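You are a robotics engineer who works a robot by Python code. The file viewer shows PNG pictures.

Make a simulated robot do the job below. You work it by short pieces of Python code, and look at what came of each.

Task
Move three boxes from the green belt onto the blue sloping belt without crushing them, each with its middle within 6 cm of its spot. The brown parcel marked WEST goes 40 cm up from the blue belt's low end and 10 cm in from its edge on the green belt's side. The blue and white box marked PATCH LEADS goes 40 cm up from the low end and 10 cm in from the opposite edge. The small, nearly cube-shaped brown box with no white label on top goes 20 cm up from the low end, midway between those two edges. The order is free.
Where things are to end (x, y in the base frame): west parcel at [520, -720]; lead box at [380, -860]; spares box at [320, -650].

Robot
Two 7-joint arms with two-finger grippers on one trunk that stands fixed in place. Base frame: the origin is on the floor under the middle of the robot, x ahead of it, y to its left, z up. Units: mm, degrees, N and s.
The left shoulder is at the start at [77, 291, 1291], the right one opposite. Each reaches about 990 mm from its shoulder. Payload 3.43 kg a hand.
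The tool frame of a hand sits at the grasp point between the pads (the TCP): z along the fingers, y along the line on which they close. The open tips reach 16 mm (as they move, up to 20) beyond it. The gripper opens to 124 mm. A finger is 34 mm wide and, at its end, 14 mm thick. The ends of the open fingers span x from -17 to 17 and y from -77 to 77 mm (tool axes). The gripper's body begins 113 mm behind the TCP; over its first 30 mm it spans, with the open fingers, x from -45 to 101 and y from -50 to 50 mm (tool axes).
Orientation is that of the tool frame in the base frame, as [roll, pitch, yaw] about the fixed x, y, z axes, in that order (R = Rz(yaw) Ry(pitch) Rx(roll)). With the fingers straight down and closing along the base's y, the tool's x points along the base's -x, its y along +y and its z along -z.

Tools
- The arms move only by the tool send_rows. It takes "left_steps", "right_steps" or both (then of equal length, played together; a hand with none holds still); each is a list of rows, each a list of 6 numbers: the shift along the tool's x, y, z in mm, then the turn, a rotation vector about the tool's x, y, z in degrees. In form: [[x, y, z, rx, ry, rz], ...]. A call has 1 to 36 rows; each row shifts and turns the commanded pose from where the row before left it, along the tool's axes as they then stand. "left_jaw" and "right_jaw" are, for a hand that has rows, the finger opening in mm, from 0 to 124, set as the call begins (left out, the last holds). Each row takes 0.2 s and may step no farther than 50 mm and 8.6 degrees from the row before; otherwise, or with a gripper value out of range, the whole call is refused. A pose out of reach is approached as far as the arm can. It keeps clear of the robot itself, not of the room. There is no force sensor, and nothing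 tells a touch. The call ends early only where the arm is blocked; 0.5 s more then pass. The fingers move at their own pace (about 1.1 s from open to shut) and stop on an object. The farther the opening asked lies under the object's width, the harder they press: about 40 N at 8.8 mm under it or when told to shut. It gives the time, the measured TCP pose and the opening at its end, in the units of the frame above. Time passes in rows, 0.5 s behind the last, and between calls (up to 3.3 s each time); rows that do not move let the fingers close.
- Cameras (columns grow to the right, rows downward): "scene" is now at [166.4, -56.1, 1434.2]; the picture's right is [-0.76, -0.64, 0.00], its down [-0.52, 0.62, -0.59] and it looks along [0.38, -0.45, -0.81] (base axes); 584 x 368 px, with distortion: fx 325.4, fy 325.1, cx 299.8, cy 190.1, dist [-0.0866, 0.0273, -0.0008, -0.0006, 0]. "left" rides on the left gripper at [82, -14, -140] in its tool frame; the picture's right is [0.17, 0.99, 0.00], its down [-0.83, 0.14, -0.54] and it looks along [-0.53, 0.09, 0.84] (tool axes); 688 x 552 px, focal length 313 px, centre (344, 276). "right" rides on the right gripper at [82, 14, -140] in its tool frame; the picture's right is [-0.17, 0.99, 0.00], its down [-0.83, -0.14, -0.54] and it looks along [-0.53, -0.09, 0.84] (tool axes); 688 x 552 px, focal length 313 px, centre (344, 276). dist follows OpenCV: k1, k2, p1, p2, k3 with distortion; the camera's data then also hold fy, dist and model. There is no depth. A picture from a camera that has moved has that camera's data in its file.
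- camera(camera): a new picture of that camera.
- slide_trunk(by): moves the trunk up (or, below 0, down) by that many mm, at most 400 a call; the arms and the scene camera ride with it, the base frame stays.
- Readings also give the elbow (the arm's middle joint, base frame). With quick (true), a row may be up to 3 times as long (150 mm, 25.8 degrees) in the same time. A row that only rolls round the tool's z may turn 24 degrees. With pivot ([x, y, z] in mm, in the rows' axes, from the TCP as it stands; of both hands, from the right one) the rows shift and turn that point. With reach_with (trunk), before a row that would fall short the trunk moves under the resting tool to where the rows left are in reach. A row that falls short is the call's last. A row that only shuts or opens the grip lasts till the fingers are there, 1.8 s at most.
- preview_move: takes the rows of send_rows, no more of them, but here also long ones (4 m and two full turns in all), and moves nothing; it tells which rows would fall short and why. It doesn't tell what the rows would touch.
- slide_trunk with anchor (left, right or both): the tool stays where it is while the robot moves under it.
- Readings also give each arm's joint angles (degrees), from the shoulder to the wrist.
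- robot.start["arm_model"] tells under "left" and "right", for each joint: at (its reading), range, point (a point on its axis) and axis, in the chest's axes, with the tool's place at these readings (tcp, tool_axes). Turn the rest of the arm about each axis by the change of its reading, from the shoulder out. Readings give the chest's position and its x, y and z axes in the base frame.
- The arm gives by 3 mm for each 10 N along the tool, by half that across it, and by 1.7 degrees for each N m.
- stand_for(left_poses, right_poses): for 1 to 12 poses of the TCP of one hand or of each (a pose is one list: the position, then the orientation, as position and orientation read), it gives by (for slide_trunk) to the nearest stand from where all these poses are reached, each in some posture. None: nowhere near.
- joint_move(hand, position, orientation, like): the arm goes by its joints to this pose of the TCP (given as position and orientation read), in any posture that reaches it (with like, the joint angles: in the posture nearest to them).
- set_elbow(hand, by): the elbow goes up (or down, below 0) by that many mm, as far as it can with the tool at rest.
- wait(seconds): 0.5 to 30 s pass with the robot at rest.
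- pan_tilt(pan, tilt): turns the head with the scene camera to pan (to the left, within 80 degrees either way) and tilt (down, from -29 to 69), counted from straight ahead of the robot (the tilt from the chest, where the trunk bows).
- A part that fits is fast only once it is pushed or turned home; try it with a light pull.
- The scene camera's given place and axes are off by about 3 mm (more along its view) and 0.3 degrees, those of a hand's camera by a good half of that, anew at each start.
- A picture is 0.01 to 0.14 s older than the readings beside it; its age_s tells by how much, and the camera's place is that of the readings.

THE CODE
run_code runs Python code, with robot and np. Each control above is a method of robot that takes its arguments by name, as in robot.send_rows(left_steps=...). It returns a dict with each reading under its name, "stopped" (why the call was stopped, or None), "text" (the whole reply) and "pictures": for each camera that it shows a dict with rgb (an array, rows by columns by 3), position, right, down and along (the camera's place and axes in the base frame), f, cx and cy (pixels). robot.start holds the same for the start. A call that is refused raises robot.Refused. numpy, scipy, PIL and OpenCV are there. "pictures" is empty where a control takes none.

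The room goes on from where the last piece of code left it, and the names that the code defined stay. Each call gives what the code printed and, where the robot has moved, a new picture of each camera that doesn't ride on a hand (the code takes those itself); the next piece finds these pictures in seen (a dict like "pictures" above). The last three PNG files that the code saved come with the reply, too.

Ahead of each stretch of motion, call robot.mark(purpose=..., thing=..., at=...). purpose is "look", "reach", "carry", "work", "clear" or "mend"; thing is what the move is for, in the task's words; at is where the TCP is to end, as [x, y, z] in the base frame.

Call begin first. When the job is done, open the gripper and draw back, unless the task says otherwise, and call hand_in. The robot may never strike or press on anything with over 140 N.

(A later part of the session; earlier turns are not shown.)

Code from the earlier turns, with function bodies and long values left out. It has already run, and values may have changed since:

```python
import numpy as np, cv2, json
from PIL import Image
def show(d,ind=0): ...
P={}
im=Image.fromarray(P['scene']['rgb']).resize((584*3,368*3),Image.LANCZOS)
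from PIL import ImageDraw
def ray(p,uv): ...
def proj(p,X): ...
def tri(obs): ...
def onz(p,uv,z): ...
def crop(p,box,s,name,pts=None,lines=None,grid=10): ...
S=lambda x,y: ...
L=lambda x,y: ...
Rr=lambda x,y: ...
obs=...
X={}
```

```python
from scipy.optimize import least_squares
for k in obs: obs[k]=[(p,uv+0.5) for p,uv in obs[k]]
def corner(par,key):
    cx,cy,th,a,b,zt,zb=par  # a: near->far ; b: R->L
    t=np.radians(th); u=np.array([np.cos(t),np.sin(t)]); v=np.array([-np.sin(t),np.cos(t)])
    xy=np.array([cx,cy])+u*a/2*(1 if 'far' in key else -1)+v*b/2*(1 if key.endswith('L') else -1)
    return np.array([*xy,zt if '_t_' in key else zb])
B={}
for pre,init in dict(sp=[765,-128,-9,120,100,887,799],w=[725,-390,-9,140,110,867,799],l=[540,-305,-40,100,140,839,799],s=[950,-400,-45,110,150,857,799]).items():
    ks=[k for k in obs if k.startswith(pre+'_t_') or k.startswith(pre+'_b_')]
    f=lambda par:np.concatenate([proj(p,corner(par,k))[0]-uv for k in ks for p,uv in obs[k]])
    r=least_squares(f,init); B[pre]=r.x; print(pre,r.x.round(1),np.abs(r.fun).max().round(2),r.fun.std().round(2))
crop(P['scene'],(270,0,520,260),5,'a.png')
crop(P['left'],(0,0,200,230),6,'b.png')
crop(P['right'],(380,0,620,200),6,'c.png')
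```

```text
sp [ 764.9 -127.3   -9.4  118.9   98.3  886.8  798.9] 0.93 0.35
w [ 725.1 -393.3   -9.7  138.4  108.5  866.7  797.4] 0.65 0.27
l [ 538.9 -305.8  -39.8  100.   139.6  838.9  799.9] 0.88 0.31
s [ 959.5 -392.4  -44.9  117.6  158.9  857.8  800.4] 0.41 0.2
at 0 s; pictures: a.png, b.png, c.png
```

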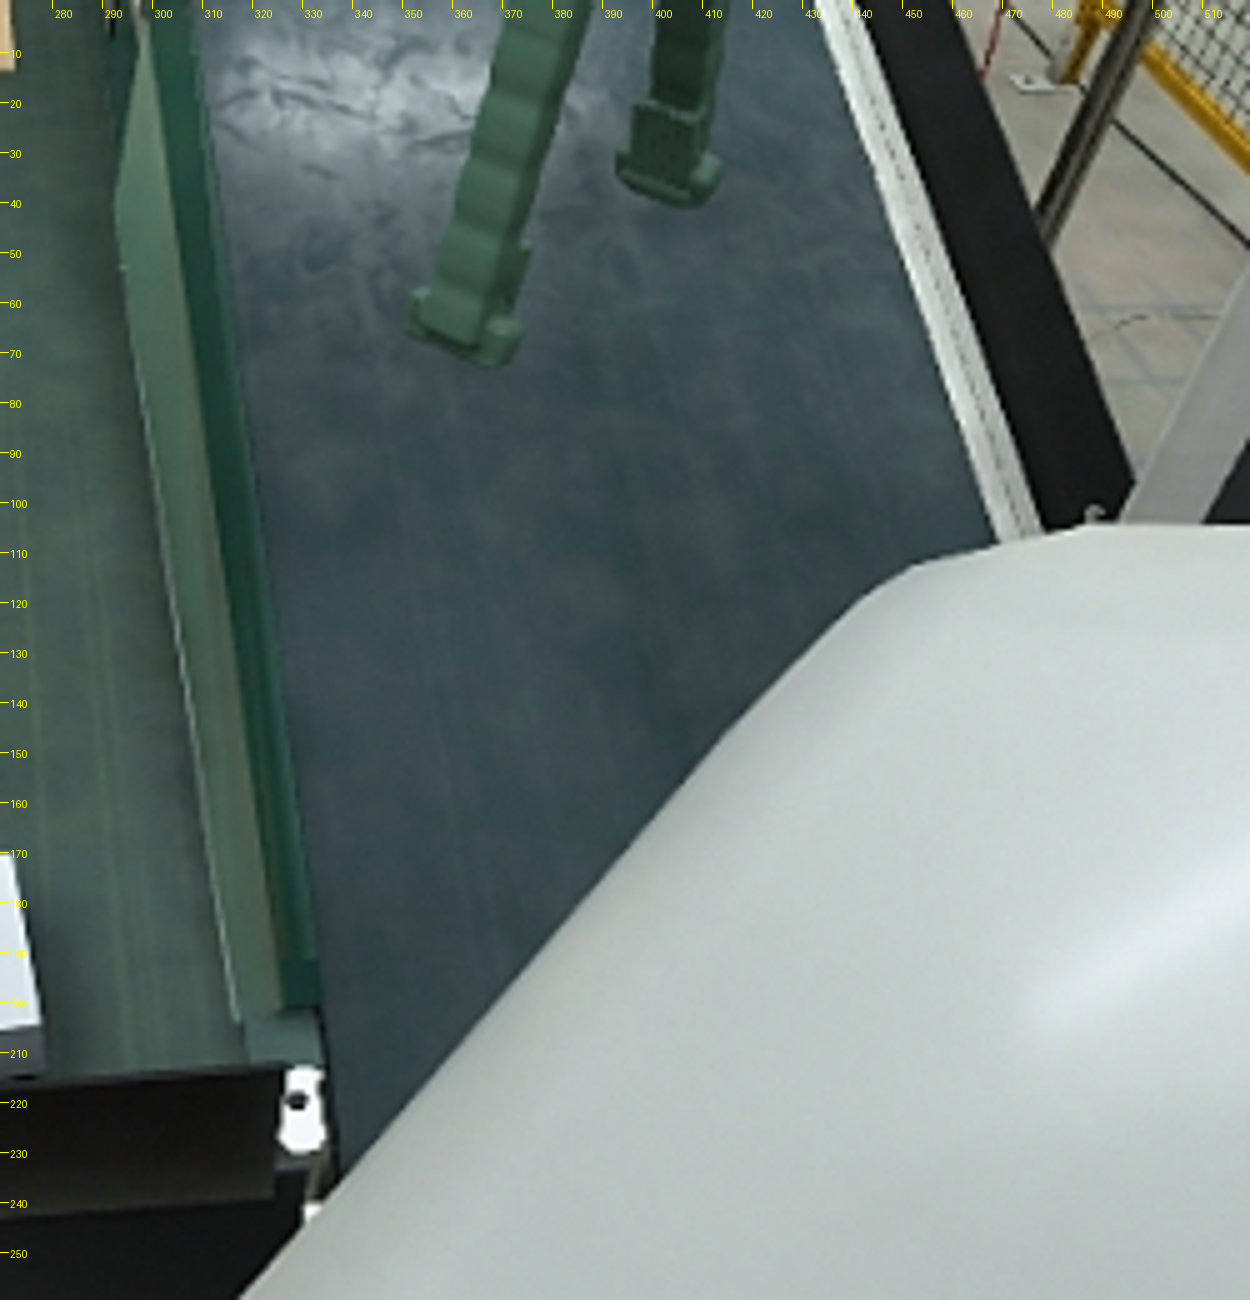

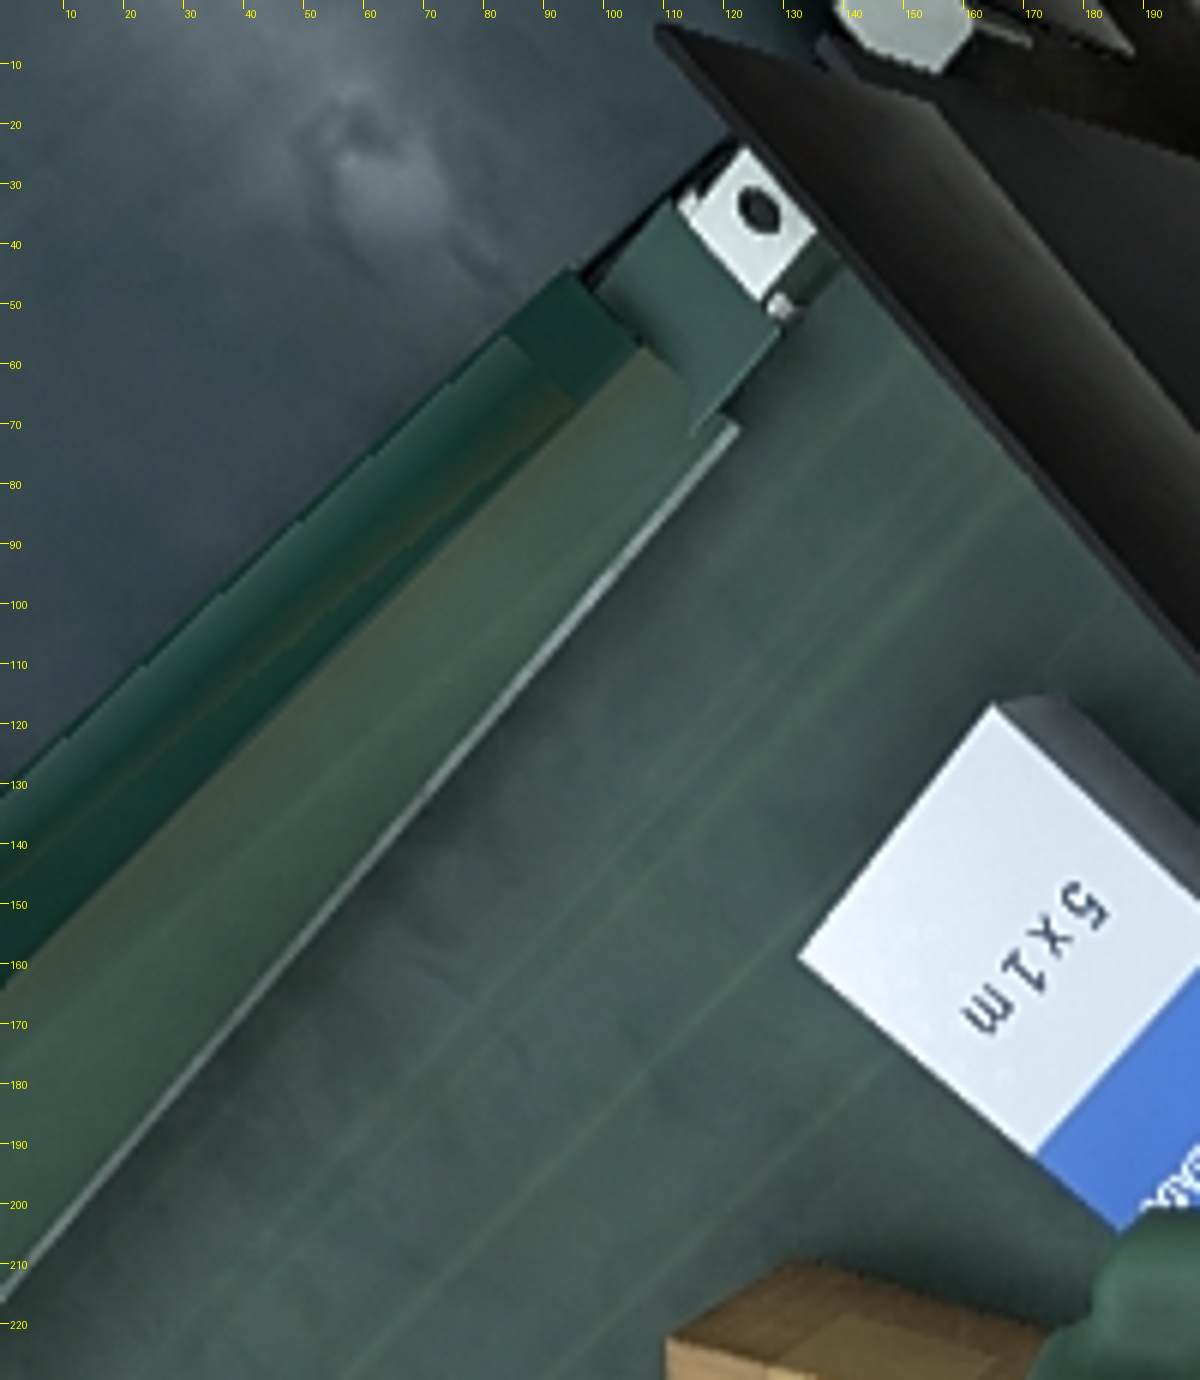

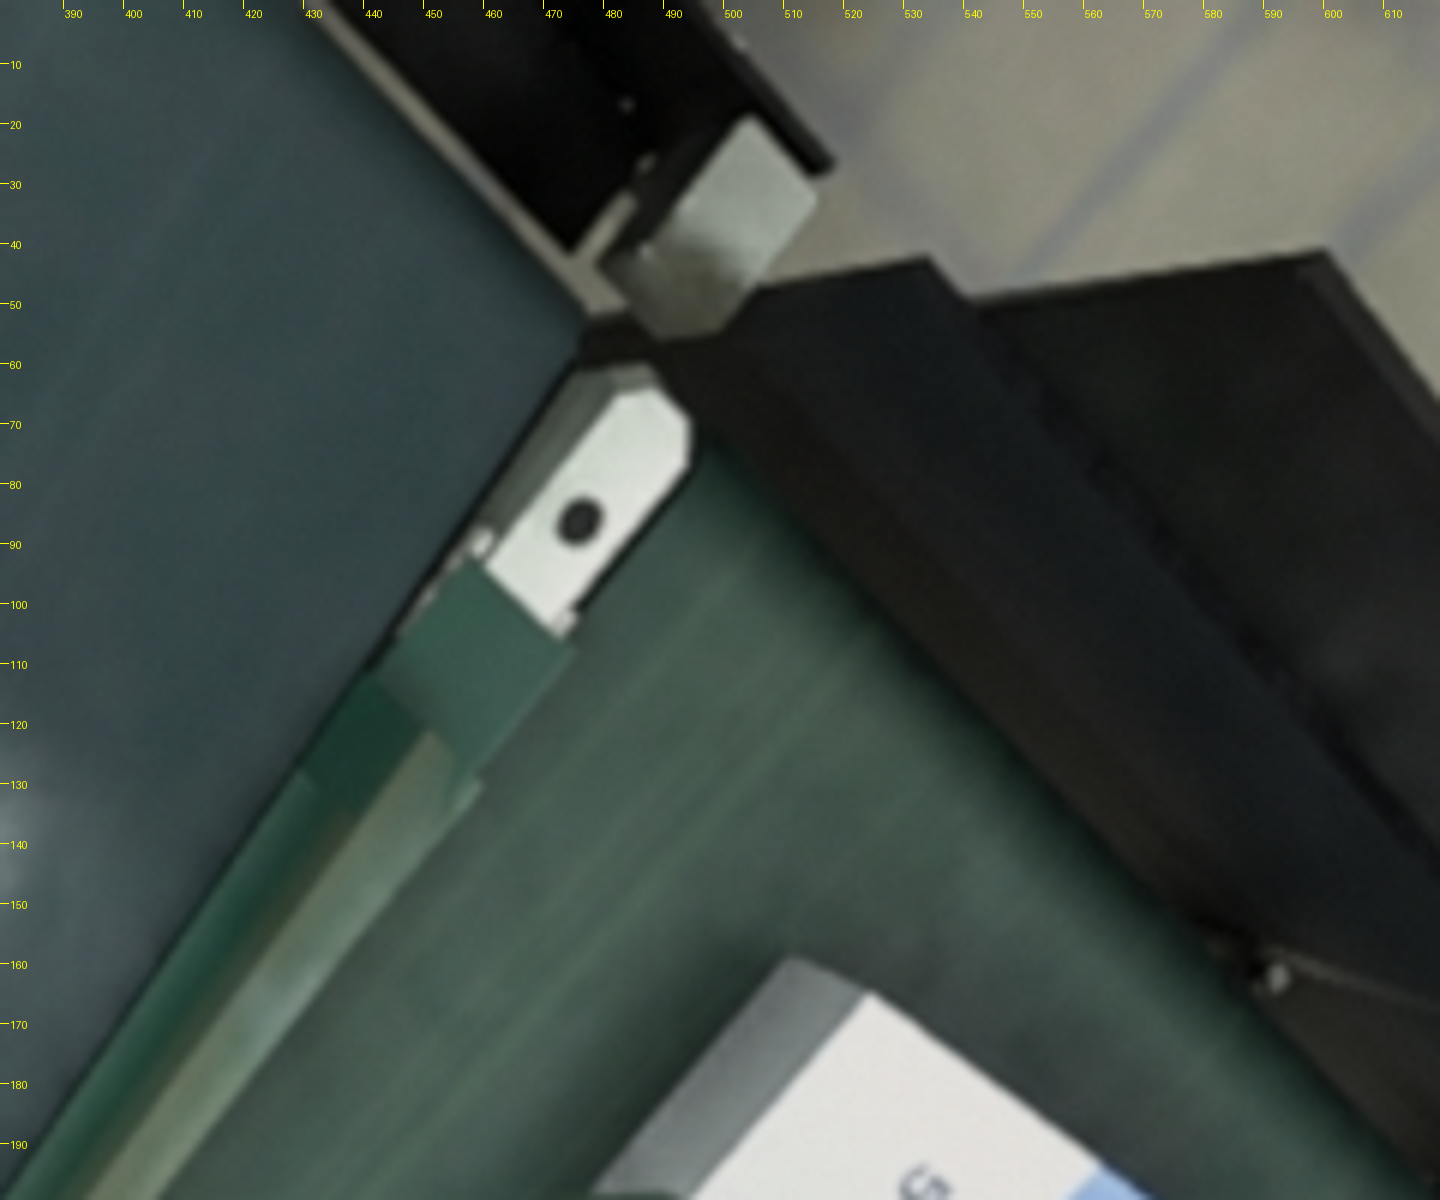

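```python
S2=lambda x,y:(P['scene'],np.array([270+x/5,0+y/5]))
L2=lambda x,y:(P['left'],np.array([x/6,y/6]))
R2=lambda x,y:(P['right'],np.array([380+x/6,y/6]))
u_=np.array([1,-1,0])/2**.5; v_=np.array([1,1,0])/2**.5
def bf(X): return np.array([X@u_,X@v_,X[2]]).round(1)
o2={'hole':[S2(298,1101),L2(759,210),R2(580,521)],
'railA':[S2(318,1008),L2(572,266),R2(374,676)],
'railB':[S2(281,1010),L2(644,346),R2(428,731)],
'railC':[S2(316,960),L2(503,334),R2(303,768)],
'railD':[S2(238,1022),L2(738,428),R2(482,785)],
'plate':[S2(248,1066),L2(781,331),R2(576,652)],
'blackcorner':[S2(278,1072),L2(657,28),R2(930,257)],
}
for k,o in o2.items():
    Xk,e=tri(o); print(k,Xk.round(1),bf(Xk),e)
crop(P['right'],(0,0,120,160),7,'a.png')
crop(P['right'],(190,180,420,470),4,'b.png')
def gam(p,g=0.55): 
    q=dict(p); q['rgb']=(255*(p['rgb']/255.)**g).astype(np.uint8); return q
crop(gam(P['right']),(0,0,688,552),2,'c.png',grid=50)
```

```text
hole [ 355.5 -385.4  807.4] [523.8 -21.1 807.4] [array([0.4, 0.3]), array([-0.1,  0.6]), array([0.3, 0.3])]
railA [ 376.4 -429.6  813.4] [569.9 -37.6 813.4] [array([ 1. , -0.1]), array([1. , 1.7]), array([ 0.5, -0.4])]
railB [ 390.  -417.6  811.5] [571.  -19.5 811.5] [array([0.5, 0.2]), array([0.2, 0.7]), array([0.3, 0. ])]
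railC [ 392.1 -446.8  819.2] [593.3 -38.7 819.2] [array([ 0.5, -0.1]), array([0.7, 0.3]), array([0.3, 0.4])]
railD [ 404.7 -403.1  803.2] [571.2   1.1 803.2] [array([0. , 0.3]), array([-0.5,  0.1]), array([0.1, 0.1])]
plate [ 381.5 -384.6  808.7] [541.7  -2.2 808.7] [array([1.1, 0.9]), array([-0.4,  1.1]), array([0.8, 1.2])]
blackcorner [ 330.5 -353.6  888. ] [483.7 -16.3 888. ] [array([8. , 2.8]), array([2. , 4.9]), array([ 4.9, 11.9])]
at 0 s; pictures: a.png, b.png, c.png
```

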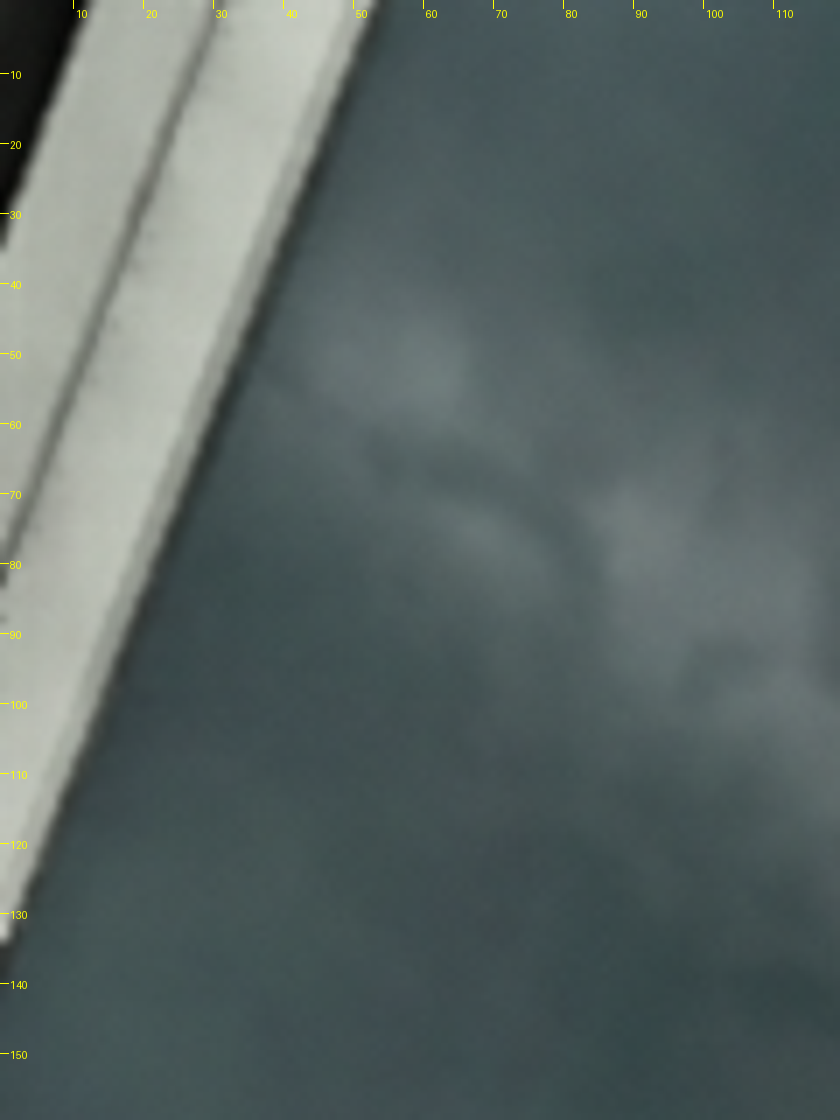

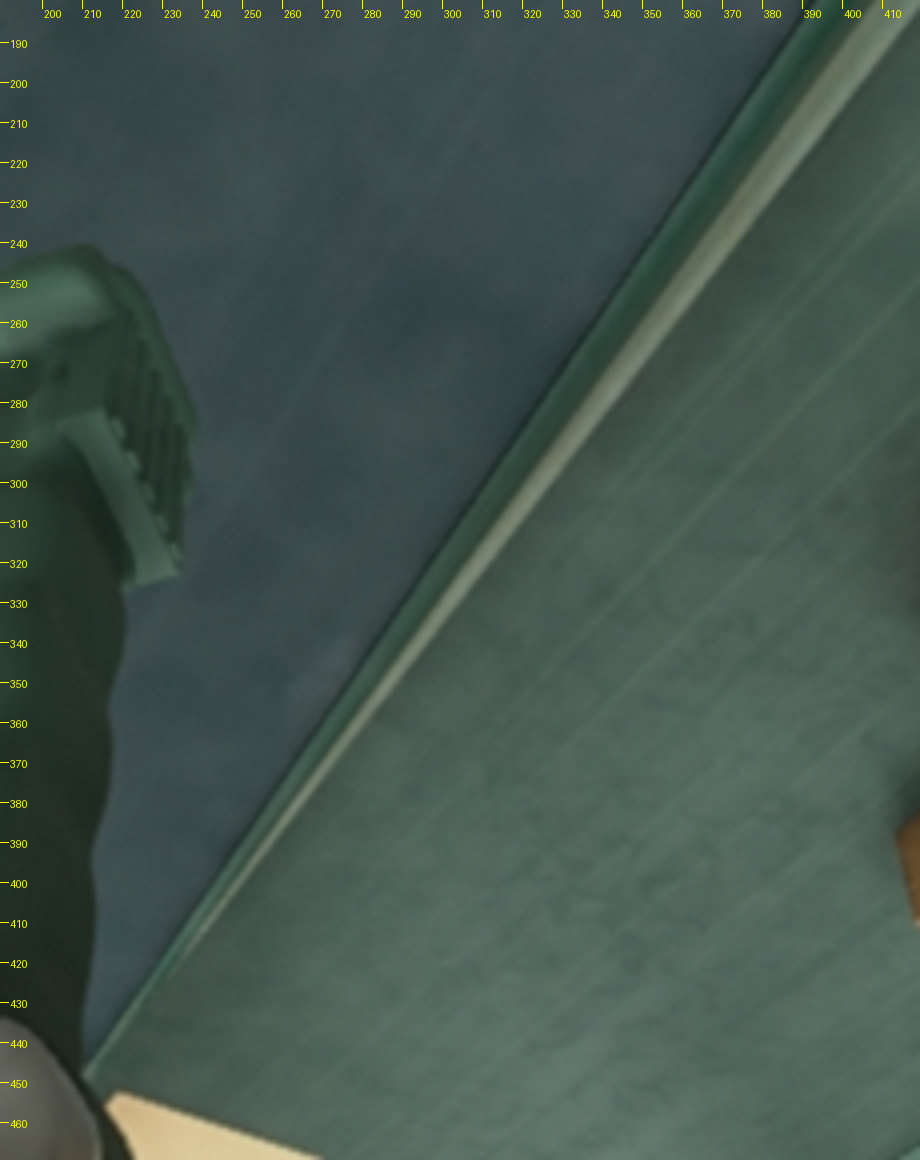

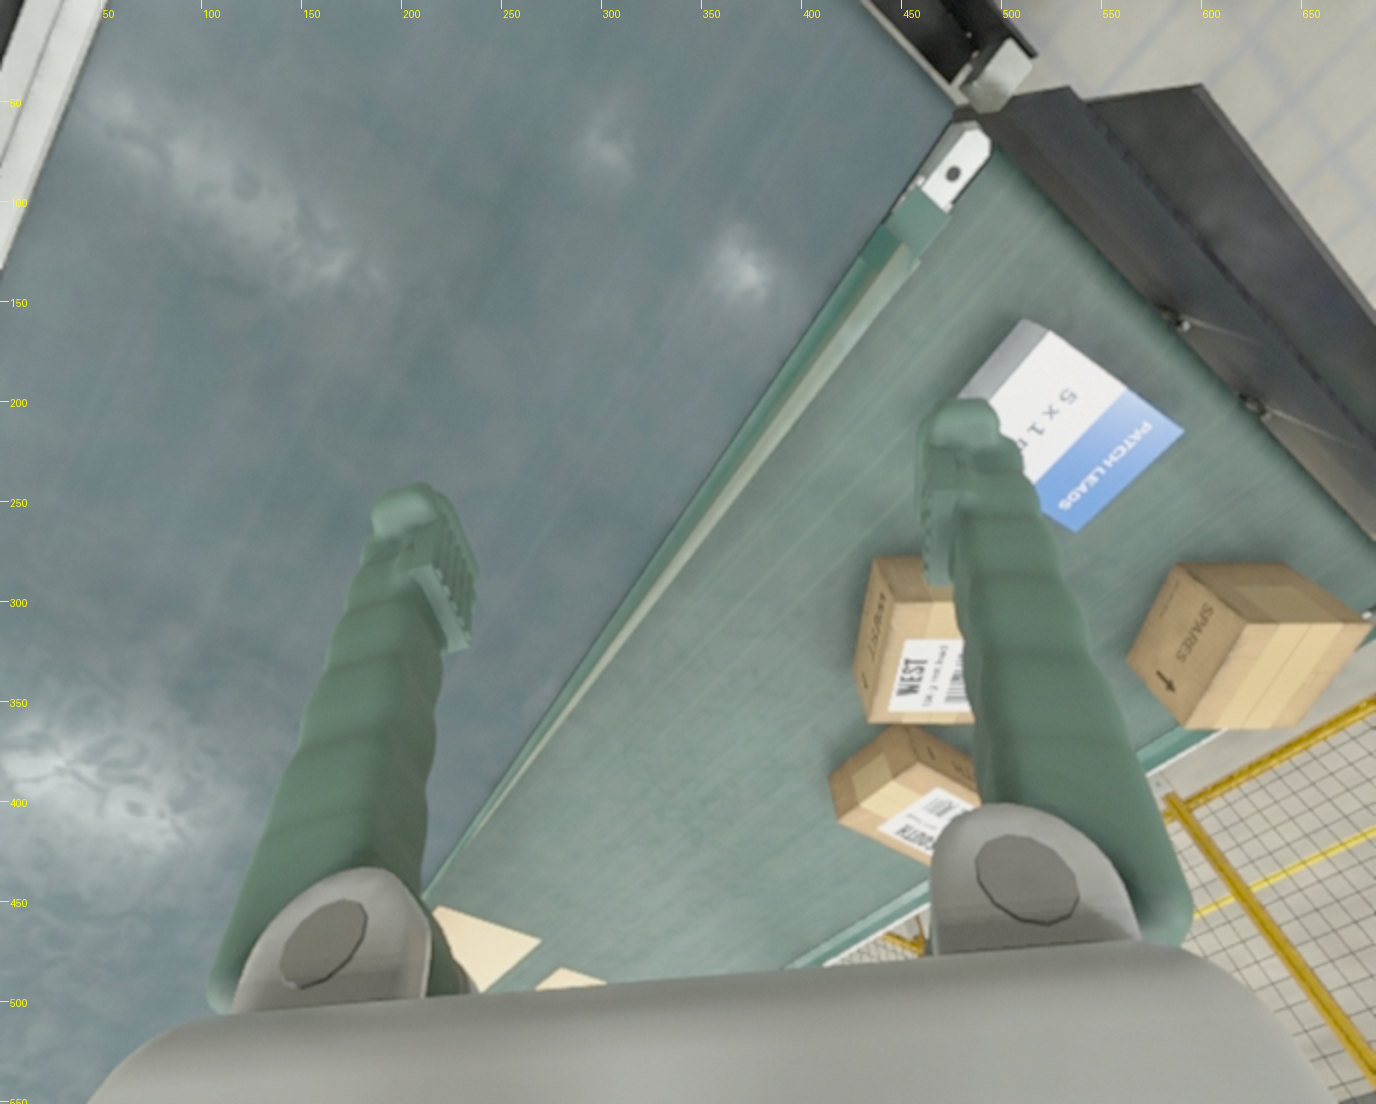

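```python
def plane(o1,o2_):
    o,d1=ray(*o1); _,d2=ray(*o2_); n=np.cross(d1,d2); n/=np.linalg.norm(n); return n,n@o
def line3(pls,ss=(500,700,900,1100,1300)):
    out=[]
    for s in ss:
        A=np.array([n for n,c in pls]+[u_*10]); b=np.array([c for n,c in pls]+[s*10])
        Xk=np.linalg.lstsq(A,b,rcond=None)[0]; out.append(bf(Xk))
    out=np.array(out); print(out, 'slope',np.degrees(np.arctan((out[-1,2]-out[0,2])/(ss[-1]-ss[0]))).round(2))
    return out
R3=lambda x,y:(P['right'],np.array([x/7,y/7]))
R4=lambda x,y:(P['right'],np.array([190+x/4,180+y/4]))
# subpixel edge finder
from scipy.ndimage import map_coordinates, gaussian_filter
def edge(o1,o2_,w=2.5,sign=0,n=40):
    p,a=o1; _,b=o2_
    g=p['rgb'].astype(float).mean(2)
    t=(b-a)/np.linalg.norm(b-a); nn=np.array([-t[1],t[0]])
    pts=[]; ds=np.arange(-w,w+.01,.1)
    for s in np.linspace(.03,.97,n):
        c=a+(b-a)*s
        pr=np.mean([map_coordinates(g,((c+k*t+ds[:,None]*nn)-.5)[:,::-1].T,order=3,mode='nearest') for k in (-2,-1,0,1,2)],0)
        gr=np.gradient(pr); gr=np.abs(gr) if sign==0 else gr*sign
        pts.append(c+ds[np.argmax(gr)]*nn)
    D=np.array([ray(p,q)[1] for q in pts])
    keep=np.ones(len(D),bool)
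    for _ in range(3):
        nrm=np.linalg.svd(D[keep])[2][-1]; res=D@nrm*p['f']; keep=np.abs(res)<max(.3,2*res[keep].std())
    print('  edge rms',res[keep].std().round(2),keep.sum())
    return nrm,nrm@np.array(p['position'])
print('far edge inner'); fi=line3([edge(S2(820,0),S2(1001,543)),edge(R3(378,0),R3(8,940))])
print('far edge outer'); fo=line3([edge(S2(856,0),S2(1043,533)),edge(R3(98,0),R3(0,250))])
print('green rail'); gr_=line3([plane(S2(195,55),S2(316,960)),edge(L2(503,334),L2(0,798)),plane(R2(303,768),R4(85,1072))])
print('green rail other'); gr2=line3([plane(S2(150,30),S2(281,1010)),edge(L2(644,346),L2(0,990)),plane(R2(428,731),R4(165,975))])
for t in ([520,-720,0],[380,-860,0],[320,-650,0]): print(bf(np.array(t)))
```

```text
far edge inner
  edge rms 0.07 40
  edge rms 0.02 40
[[ 500.  -469.7  743.9]
 [ 700.  -476.3  790.5]
 [ 900.  -482.8  837. ]
 [1100.  -489.3  883.6]
 [1300.  -495.8  930.2]] slope 13.11
far edge outer
  edge rms 0.06 40
  edge rms 0.06 40
[[ 500.  -535.2  695.4]
 [ 700.  -535.4  751.1]
 [ 900.  -535.7  806.9]
 [1100.  -535.9  862.6]
 [1300.  -536.1  918.3]] slope 15.57
green rail
  edge rms 0.06 39
[[ 500.   -38.7  792.8]
 [ 700.   -38.7  847.9]
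 [ 900.   -38.6  903. ]
 [1100.   -38.6  958.1]
 [1300.   -38.6 1013.2]] slope 15.4
green rail other
  edge rms 0.08 40
[[ 500.   -19.6  797.7]
 [ 700.   -19.3  835.8]
 [ 900.   -19.1  873.9]
 [1100.   -18.8  912. ]
 [1300.   -18.6  950.1]] slope 10.79
[ 876.8 -141.4    0. ]
[ 876.8 -339.4    0. ]
[ 685.9 -233.3    0. ]
at 0 s; pictures: none, as the robot has not moved
```

```python
for nm,pl in dict(sc_in=edge(S2(820,0),S2(1001,543)),r_in=edge(R3(378,0),R3(8,940)),sc_out=edge(S2(856,0),S2(1043,533)),r_out=edge(R3(98,0),R3(0,250))).items():
    for v in (-440,-445,-470):
        print(nm,v); 
        n,c=pl
        zs=[(c-n@(s*u_+v*v_))/n[2] for s in (500,700,900)]
        print('   ',np.round(zs,1),np.degrees(np.arctan((zs[2]-zs[0])/400)).round(2))
# low end in the right picture
for z in (760,770,780,790,800):
    print(z,bf(onz(*R2(585,315),z)),bf(onz(*R2(315,5),z)))
crop(gam(P['scene']),(280,0,345,130),10,'a.png')
crop(gam(P['scene']),(400,0,520,120),10,'b.png')
crop(gam(P['right']),(380,20,520,200),8,'c.png')
```

```text
edge rms 0.07 40
  edge rms 0.02 40
  edge rms 0.06 40
  edge rms 0.06 40
sc_in -440
    [786.6 842.5 898.5] 15.63
sc_in -445
    [779.4 835.3 891.3] 15.63
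sc_in -470
    [743.5 799.5 855.4] 15.63
r_in -440
    [792.4 849.6 906.9] 15.97
r_in -445
    [784.3 841.5 898.7] 15.97
r_in -470
    [743.5 800.7 857.9] 15.97
sc_out -440
    [825.  881.1 937.1] 15.65
sc_out -445
    [818.2 874.2 930.3] 15.65
sc_out -470
    [784.2 840.2 896.2] 15.65
r_out -440
    [835.9 891.9 948. ] 15.65
r_out -445
    [828.5 884.6 940.6] 15.65
r_out -470
    [791.6 847.7 903.7] 15.65
760 [487.5 -36.1 760. ] [ 484.4 -121.8  760. ]
770 [489.9 -38.7 770. ] [ 486.9 -122.6  770. ]
780 [492.4 -41.2 780. ] [ 489.4 -123.5  780. ]
790 [494.8 -43.7 790. ] [ 491.9 -124.4  790. ]
800 [497.2 -46.3 800. ] [ 494.4 -125.2  800. ]
at 0 s; pictures: a.png, b.png, c.png
```

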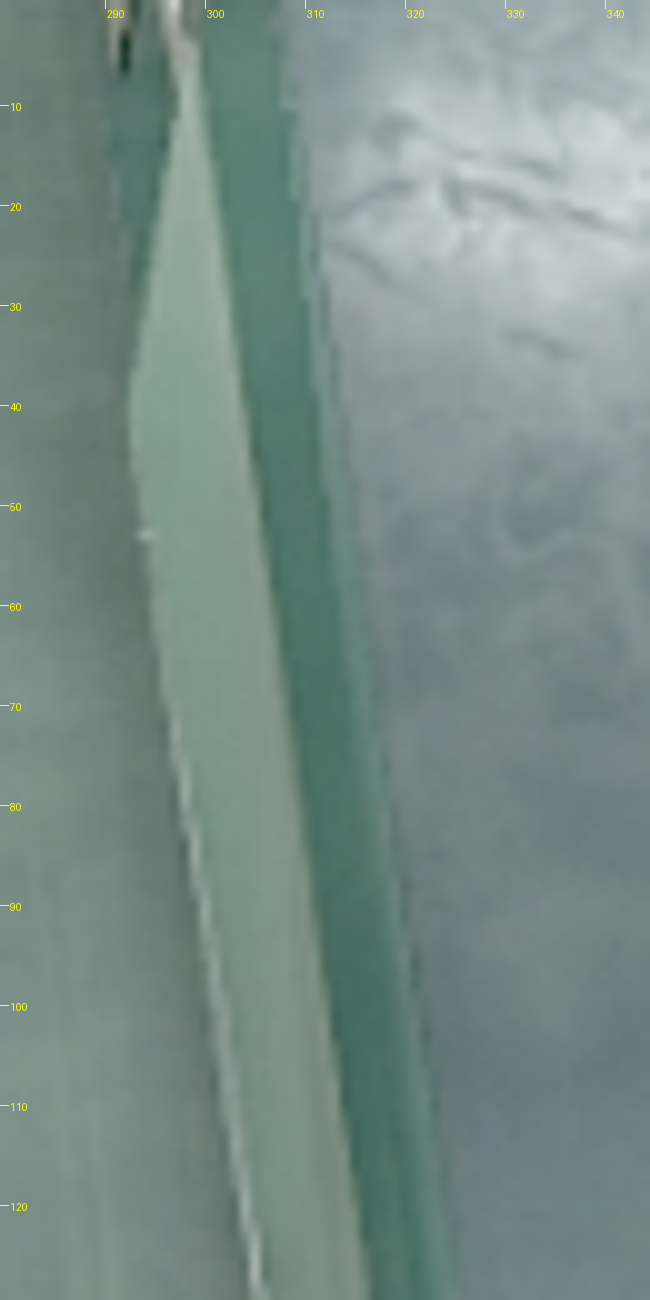

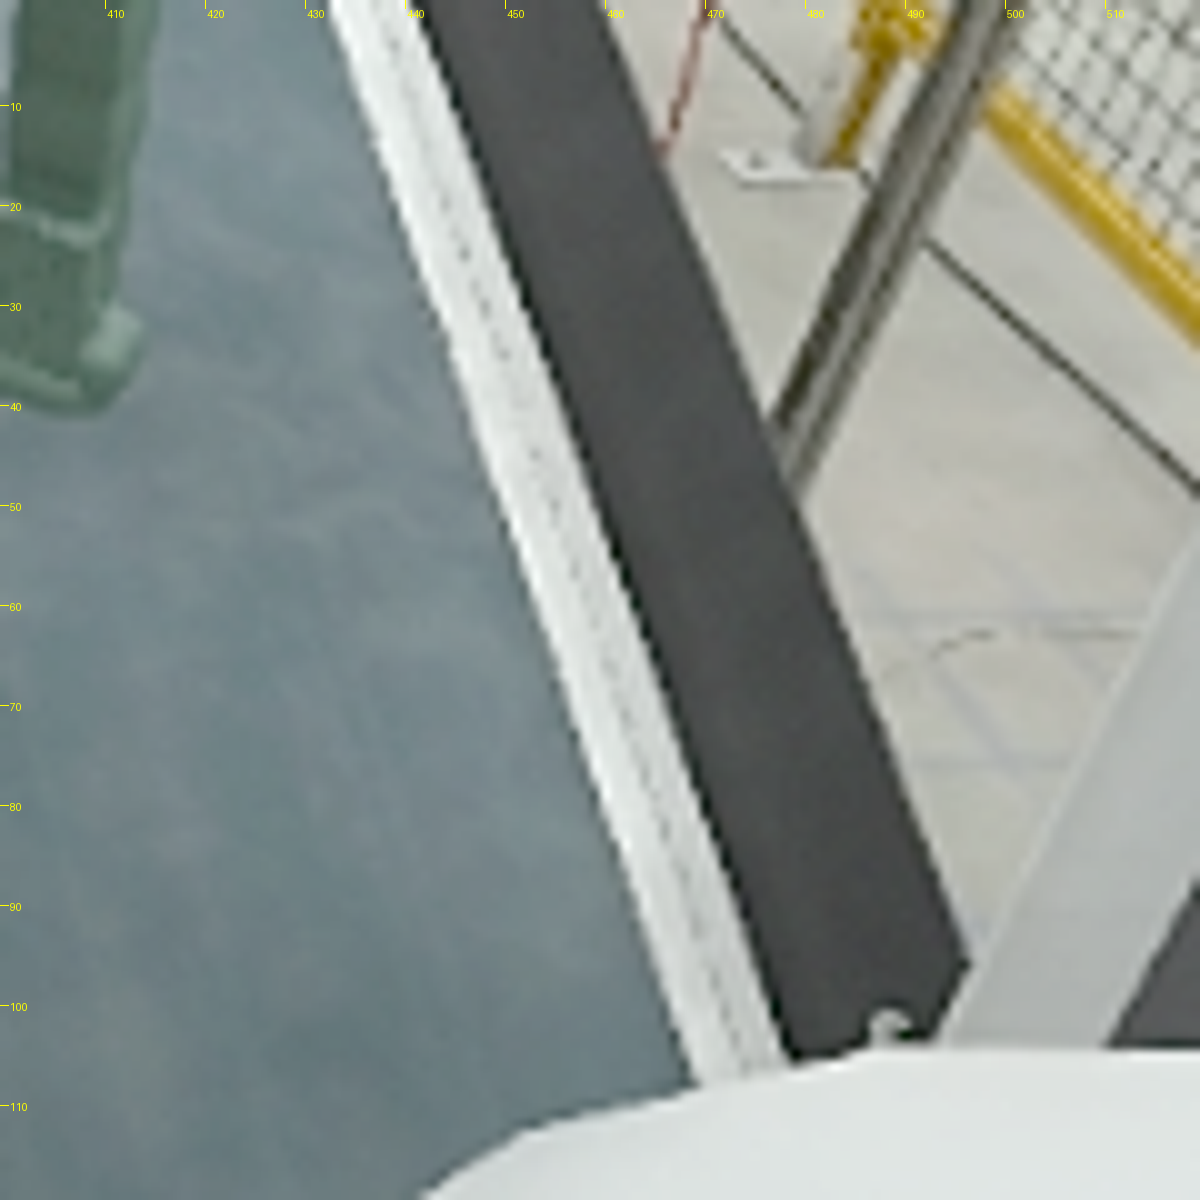

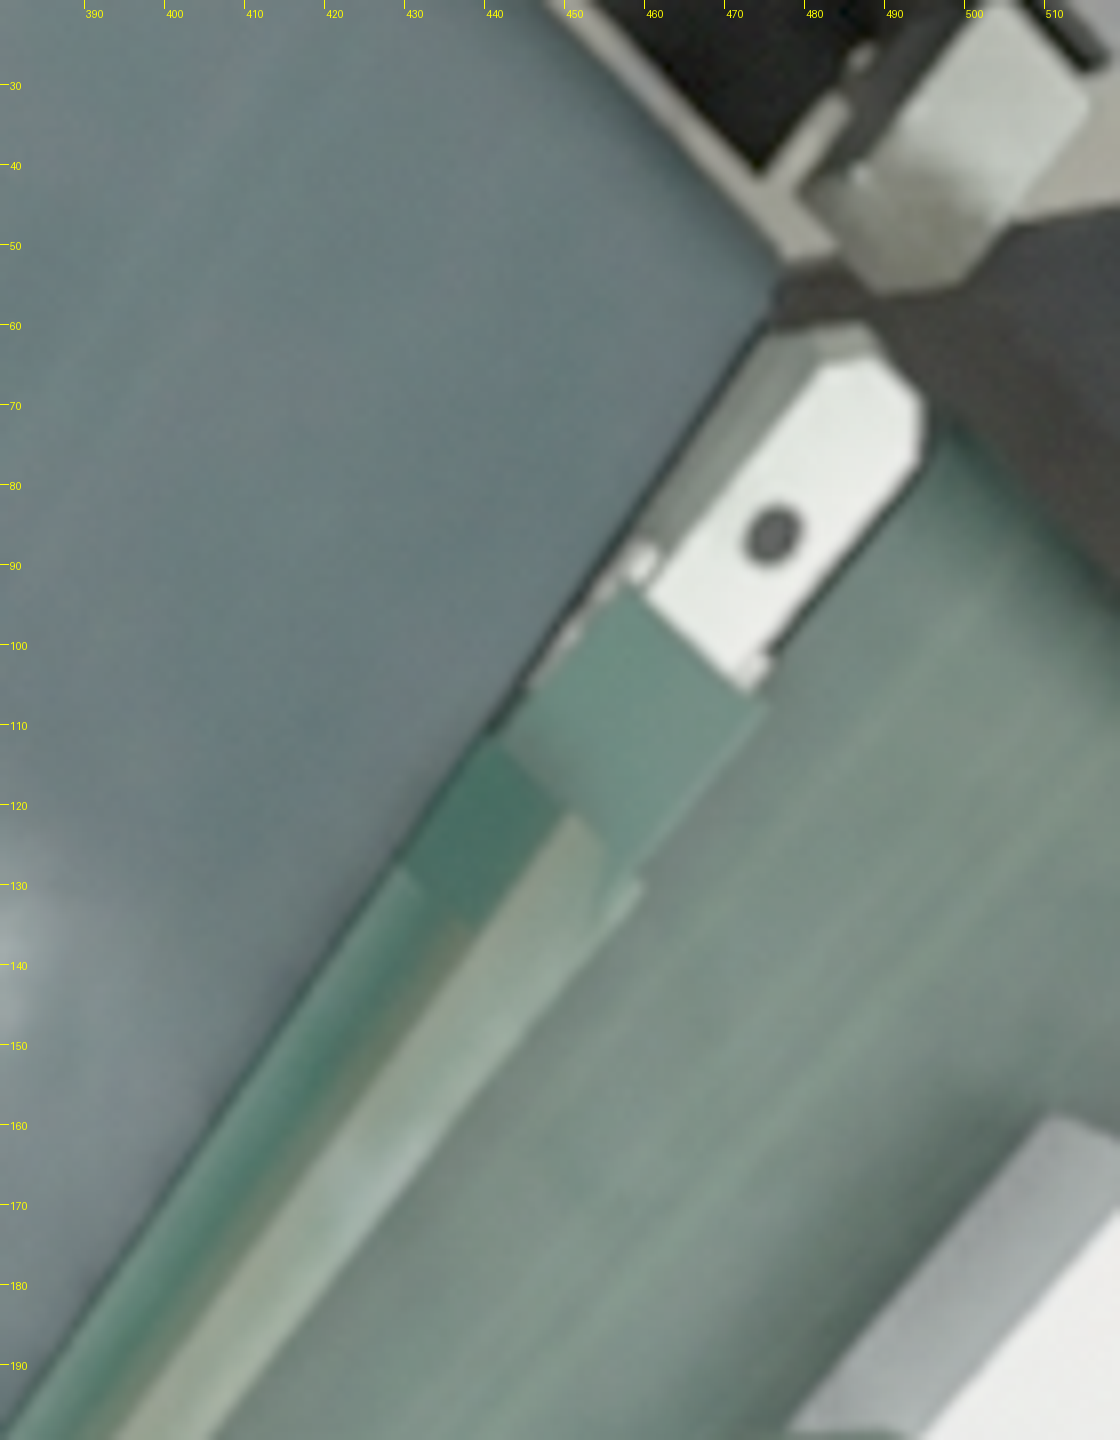

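```python
S3=lambda x,y:(P['scene'],np.array([x/3,y/3]))
L3=lambda x,y:(P['left'],np.array([x/2,y/2]))
R5=lambda x,y:(P['right'],np.array([x/2,y/2]))
for k,o in {'topR':[S3(978,643),L2(657,28),R2(1325,248)],'topL':[S3(17,704),L3(762,645)],'bendR':[S2(274,1196),L2(932,104),R2(930,257)]}.items():
    Xk,e=tri(o); print(k,Xk.round(1),bf(Xk),e)
SL=np.radians(15.6)
def beltpt(s,v,z0,sl=SL): 
    s=np.asarray(s,float);v=np.asarray(v,float)
    return s[...,None]*u_+v[...,None]*v_+(z0+(s-500)*np.tan(sl))[...,None]*np.array([0,0,1.])
def ortho(p,ss,vs,z0,sl=SL):
    s,v=np.meshgrid(ss,vs,indexing='ij')
    uv=proj(p,beltpt(s,v,z0,sl).reshape(-1,3))-.5
    g=p['rgb'].astype(float).mean(2)
    return map_coordinates(g,uv[:,::-1].T,order=1,cval=np.nan).reshape(s.shape)
ss=np.arange(480,1150,1.);vs=np.arange(-500,0,1.)
ims=[ortho(P[c],ss,vs,788) for c in ('scene','right','left')]
out=np.hstack([np.clip(128+14*(gaussian_filter(np.nan_to_num(i),1.5)-gaussian_filter(np.nan_to_num(i),10)),0,255)[::-1,::-1] for i in ims])
Image.fromarray(out.astype(np.uint8)).save('a.png')
```

```text
topR [ 328.8 -326.1  934.5] [463.1   1.9 934.5] [array([ 1.4, -0.1]), array([1.5, 1. ]), array([0.6, 1.6])]
topL [731.7  84.2 947. ] [457.8 577.  947. ] [array([-0.5,  0.2]), array([-0.3, -0.1])]
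bendR [ 325.5 -329.7  829.8] [463.3  -3.  829.8] [array([1.4, 1.5]), array([-1.4, -1.4]), array([0.4, 5.4])]
at 0 s; pictures: a.png
```

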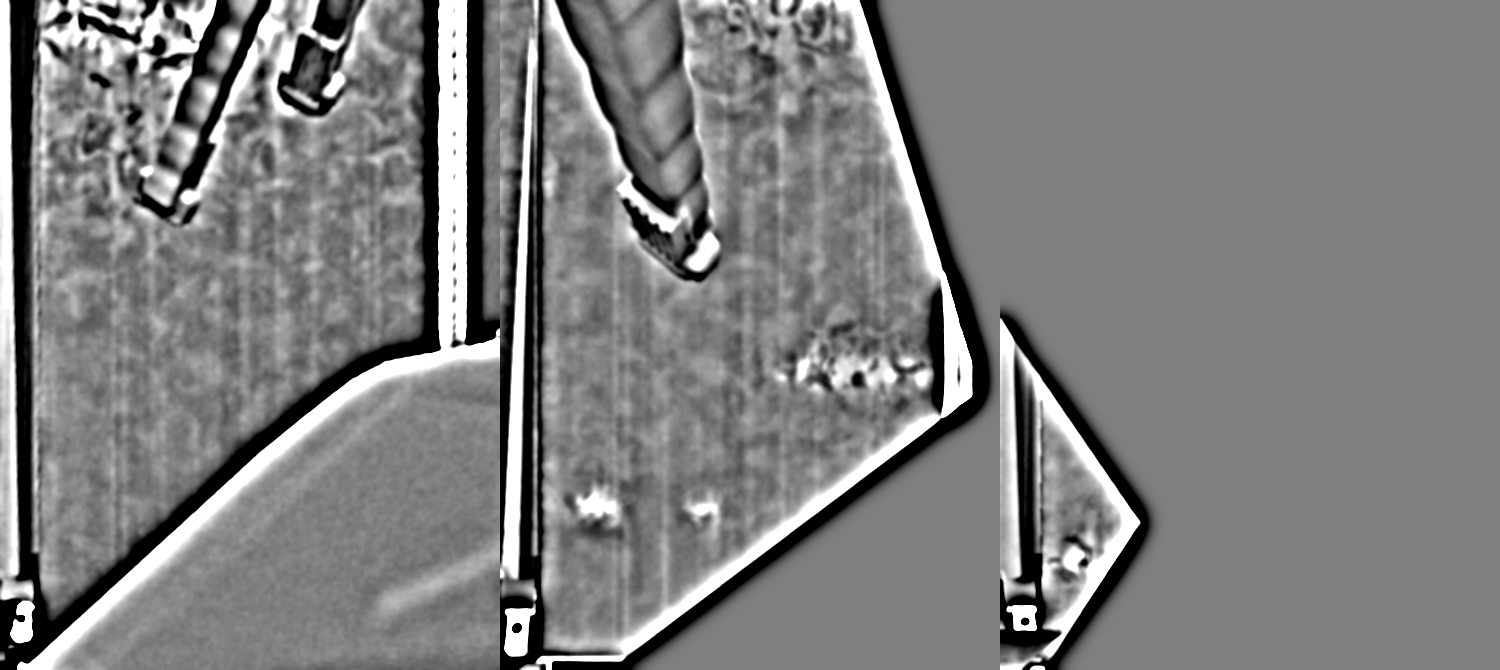

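```python
from scipy.spatial.transform import Rotation as Rot, Slerp
def adj(p,d):
    q=dict(p); R=Rot.from_rotvec(np.radians(d[3:])).as_matrix()
    q['position']=np.array(p['position'])+d[:3]
    for k in ('right','down','along'): q[k]=R@np.array(p[k])
    return q
names=['scene','left','right']
def cname(p): return [c for c in names if P[c] is p][0]
pres=['sp','w','l','s']
extra=[obs['w_lab1'],obs['w_lab2'],obs['l_mid_near'],o2['hole'],o2['railB'],o2['railC'],o2['railD']]
def res(x):
    C={c:adj(P[c],x[6*i:6*i+6]) for i,c in enumerate(names)}
    r=[x[0:3]/2.5,x[3:6]/.2,x[6:9]/1.5,x[9:12]/.15,x[12:15]/1.5,x[15:18]/.15]
    for j,pre in enumerate(pres):
        par=np.r_[x[19+6*j:25+6*j],x[18]]
        for k in obs:
            if k.startswith(pre+'_t_') or k.startswith(pre+'_b_'):
                for p,uv in obs[k]: r.append((proj(C[cname(p)],corner(par,k))[0]-uv)/.35)
    for j,o in enumerate(extra):
        for p,uv in o: r.append((proj(C[cname(p)],x[43+3*j:46+3*j])[0]-uv)/.35)
    return np.concatenate(r)
x0=np.r_[np.zeros(18),799,np.concatenate([B[k][:6] for k in pres]),np.concatenate([tri(o)[0] for o in extra])]
r=least_squares(res,x0); x=r.x
print(x[:18].reshape(3,6).round(2),x[18].round(1)); print(x[19:43].reshape(4,6).round(1))
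C={c:adj(P[c],x[6*i:6*i+6]) for i,c in enumerate(names)}
B2={k:np.r_[x[19+6*j:25+6*j],x[18]] for j,k in enumerate(pres)}
def bp(i): 
    i=np.nan_to_num(i); return gaussian_filter(i,1.5)-gaussian_filter(i,8)
for cams in (P,C):
  for (s0,s1,v0,v1) in [(680,780,-170,-70),(760,850,-260,-160),(800,900,-130,-60),(840,940,-380,-270),(900,1000,-400,-300)]:
    best=[]
    for z0 in np.arange(770,805,1.):
        a=bp(ortho(cams['scene'],np.arange(s0-20,s1+20,1.),np.arange(v0-20,v1+20,1.),z0))[20:-20,20:-20]
        b=bp(ortho(cams['right'],np.arange(s0-20,s1+20,1.),np.arange(v0-20,v1+20,1.),z0))[20:-20,20:-20]
        best.append((np.corrcoef(a.ravel(),b.ravel())[0,1].round(2),z0))
    print((s0,s1,v0,v1),max(best))
```

```text
[[-1.29  0.15  1.72 -0.06  0.09 -0.  ]
 [ 0.46 -0.1  -1.26 -0.15  0.04 -0.03]
 [ 0.01  0.05  0.64 -0.05  0.02  0.03]] 800.1
[[ 763.3 -128.3   -9.3  118.7   98.1  887.7]
 [ 723.  -393.6   -9.6  138.1  108.3  868.4]
 [ 538.  -306.6  -39.8   99.6  139.2  839.9]
 [ 957.8 -393.   -45.   117.2  158.5  858.8]]
(680, 780, -170, -70) (np.float64(0.79), np.float64(785.0))
(760, 850, -260, -160) (np.float64(0.81), np.float64(785.0))
(800, 900, -130, -60) (np.float64(0.8), np.float64(786.0))
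(840, 940, -380, -270) (np.float64(0.63), np.float64(782.0))
(900, 1000, -400, -300) (np.float64(0.59), np.float64(779.0))
(680, 780, -170, -70) (np.float64(0.86), np.float64(789.0))
(760, 850, -260, -160) (np.float64(0.9), np.float64(789.0))
(800, 900, -130, -60) (np.float64(0.84), np.float64(791.0))
(840, 940, -380, -270) (np.float64(0.85), np.float64(788.0))
(900, 1000, -400, -300) (np.float64(0.77), np.float64(783.0))
at 0 s; pictures: none, as the robot has not moved
```

```python
SL=np.radians(15.5)
def zblue(xy): return 789.5+(np.array([*xy[:2],0])@u_-500)*np.tan(SL)
nb=-np.sin(SL)*u_+np.cos(SL)*np.array([0,0,1.])
Rtilt=Rot.from_rotvec(np.cross([0,0,1],nb)/np.sin(SL)*SL)
def Rdown(ydir): # fingers down, closing along heading ydir
    return Rot.from_euler('xyz',[180,0,ydir+90],degrees=True)
print(Rdown(90).as_matrix().round(2),Rtilt.apply([0,0,1]),nb)
def eul(R): return R.as_euler('xyz',degrees=True)
def meas(r): return np.array(r['right_position'],float),Rot.from_euler('xyz',r['right_orientation'],degrees=True)
cmd=meas(robot.start)
def rows_from(start,poses):
    p,R=start; rows=[]
    for q,Q in poses:
        rows.append([*R.inv().apply(q-p),*np.degrees((R.inv()*Q).as_rotvec())]); p,R=q,Q
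    return [[float(v) for v in r_] for r_ in rows]
ZH={'l':826.,'w':838.,'sp':850.}
G={'l':(np.array([*B2['l'][:2],ZH['l']]),Rdown(B2['l'][2]+180)),
   'w':(np.array([*B2['w'][:2],ZH['w']]),Rdown(B2['w'][2]+90)),
   'sp':(np.array([*B2['sp'][:2],ZH['sp']]),Rdown(B2['sp'][2]+90))}
T={'l':[380,-860],'w':[520,-720],'sp':[320,-650]}
def place(k,yd,gap=0):
    h=B2[k][5]-800
    # box middle over the spot
    base=np.array([*T[k],0.])-np.array([*nb[:2],0])*h/2; base[2]=zblue(base)
    return base+nb*(ZH[k]-800+gap),Rtilt*Rdown(yd)
up=lambda P_,h:(P_[0]+[0,0,h],P_[1])
for yl,yw,ys in [(135,45,45),(135,80,80)]:
    seq=[up(G['l'],80),G['l'],up(G['l'],150),up(place('l',yl),70),place('l',yl),up(place('l',yl),80),up(G['w'],120),G['w'],up(G['w'],150),place('w',yw),up(place('w',yw),100),up(G['sp'],120),G['sp'],up(G['sp'],130),place('sp',ys)]
    r=robot.preview_move(right_steps=rows_from(cmd,seq)); print(r['text'])
for k in T: print(k,place(k,45)[0].round(1))
```

```text
[[-1.  0.  0.]
 [ 0.  1.  0.]
 [ 0.  0. -1.]] [-0.18896607  0.18896607  0.96363045] [-0.18896607  0.18896607  0.96363045]
Traceback (most recent call last):
  File "code10", line 30, in <module>
    r=robot.preview_move(right_steps=rows_from(cmd,seq)); print(r['text'])
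Refused: row 15 goes too far
at 0 s; pictures: scene
```

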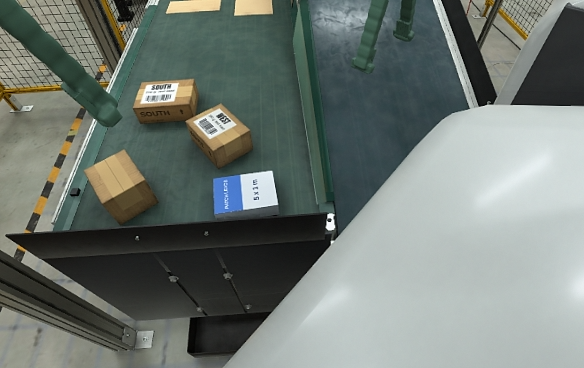

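```python
for yl,yw,ys in [(135,45,45),(135,80,80)]:
    seq=[up(G['l'],80),G['l'],up(G['l'],150),up(place('l',yl),70),place('l',yl),up(place('l',yl),80),up(G['w'],120),G['w'],up(G['w'],150),place('w',yw),up(place('w',yw),100),up(G['sp'],120),G['sp'],up(G['sp'],130),place('sp',ys)]
    for sq in (seq[:13],seq[6:]):
        r=robot.preview_move(right_steps=rows_from(cmd,sq)); print(r['text'])
for k in T: print(k,place(k,45)[0].round(1))
print(robot.stand_for(right_poses=[[*p,*eul(R)] for p,R in [G['l'],G['w'],G['sp'],place('l',135),place('w',45),place('sp',45)]])['text'])
```

```text
right hand would fall short: row 7, 8, 9, 12, 13 (row 7: joint 2, 5 at its end (1 is at the shoulder); short by 48.0 mm and 5.0 degrees; another posture of the arm reaches the last pose; with reach_with the robot looks for a place from which the rows are in reach)
right hand would fall short: row 1, 2, 3, 6, 7, 8, 9 (row 1: joint 2, 5 at its end (1 is at the shoulder); short by 44.0 mm and 1.0 degrees; another posture of the arm reaches the last pose; with reach_with the robot looks for a place from which the rows are in reach)
right hand would fall short: row 7, 8, 9, 12, 13 (row 7: joint 2, 5 at its end (1 is at the shoulder); short by 48.0 mm and 5.0 degrees; another posture of the arm reaches the last pose; with reach_with the robot looks for a place from which the rows are in reach)
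right hand would fall short: row 1, 2, 3, 6, 7, 8, 9 (row 1: joint 2, 5 at its end (1 is at the shoulder); short by 44.0 mm and 1.0 degrees; another posture of the arm reaches the last pose; with reach_with the robot looks for a place from which the rows are in reach)
l [ 378.9 -858.9  920.5]
w [ 519.3 -719.3  933.2]
sp [ 318.8 -648.8  892.5]
by: -100.0
at 0 s; pictures: scene
```

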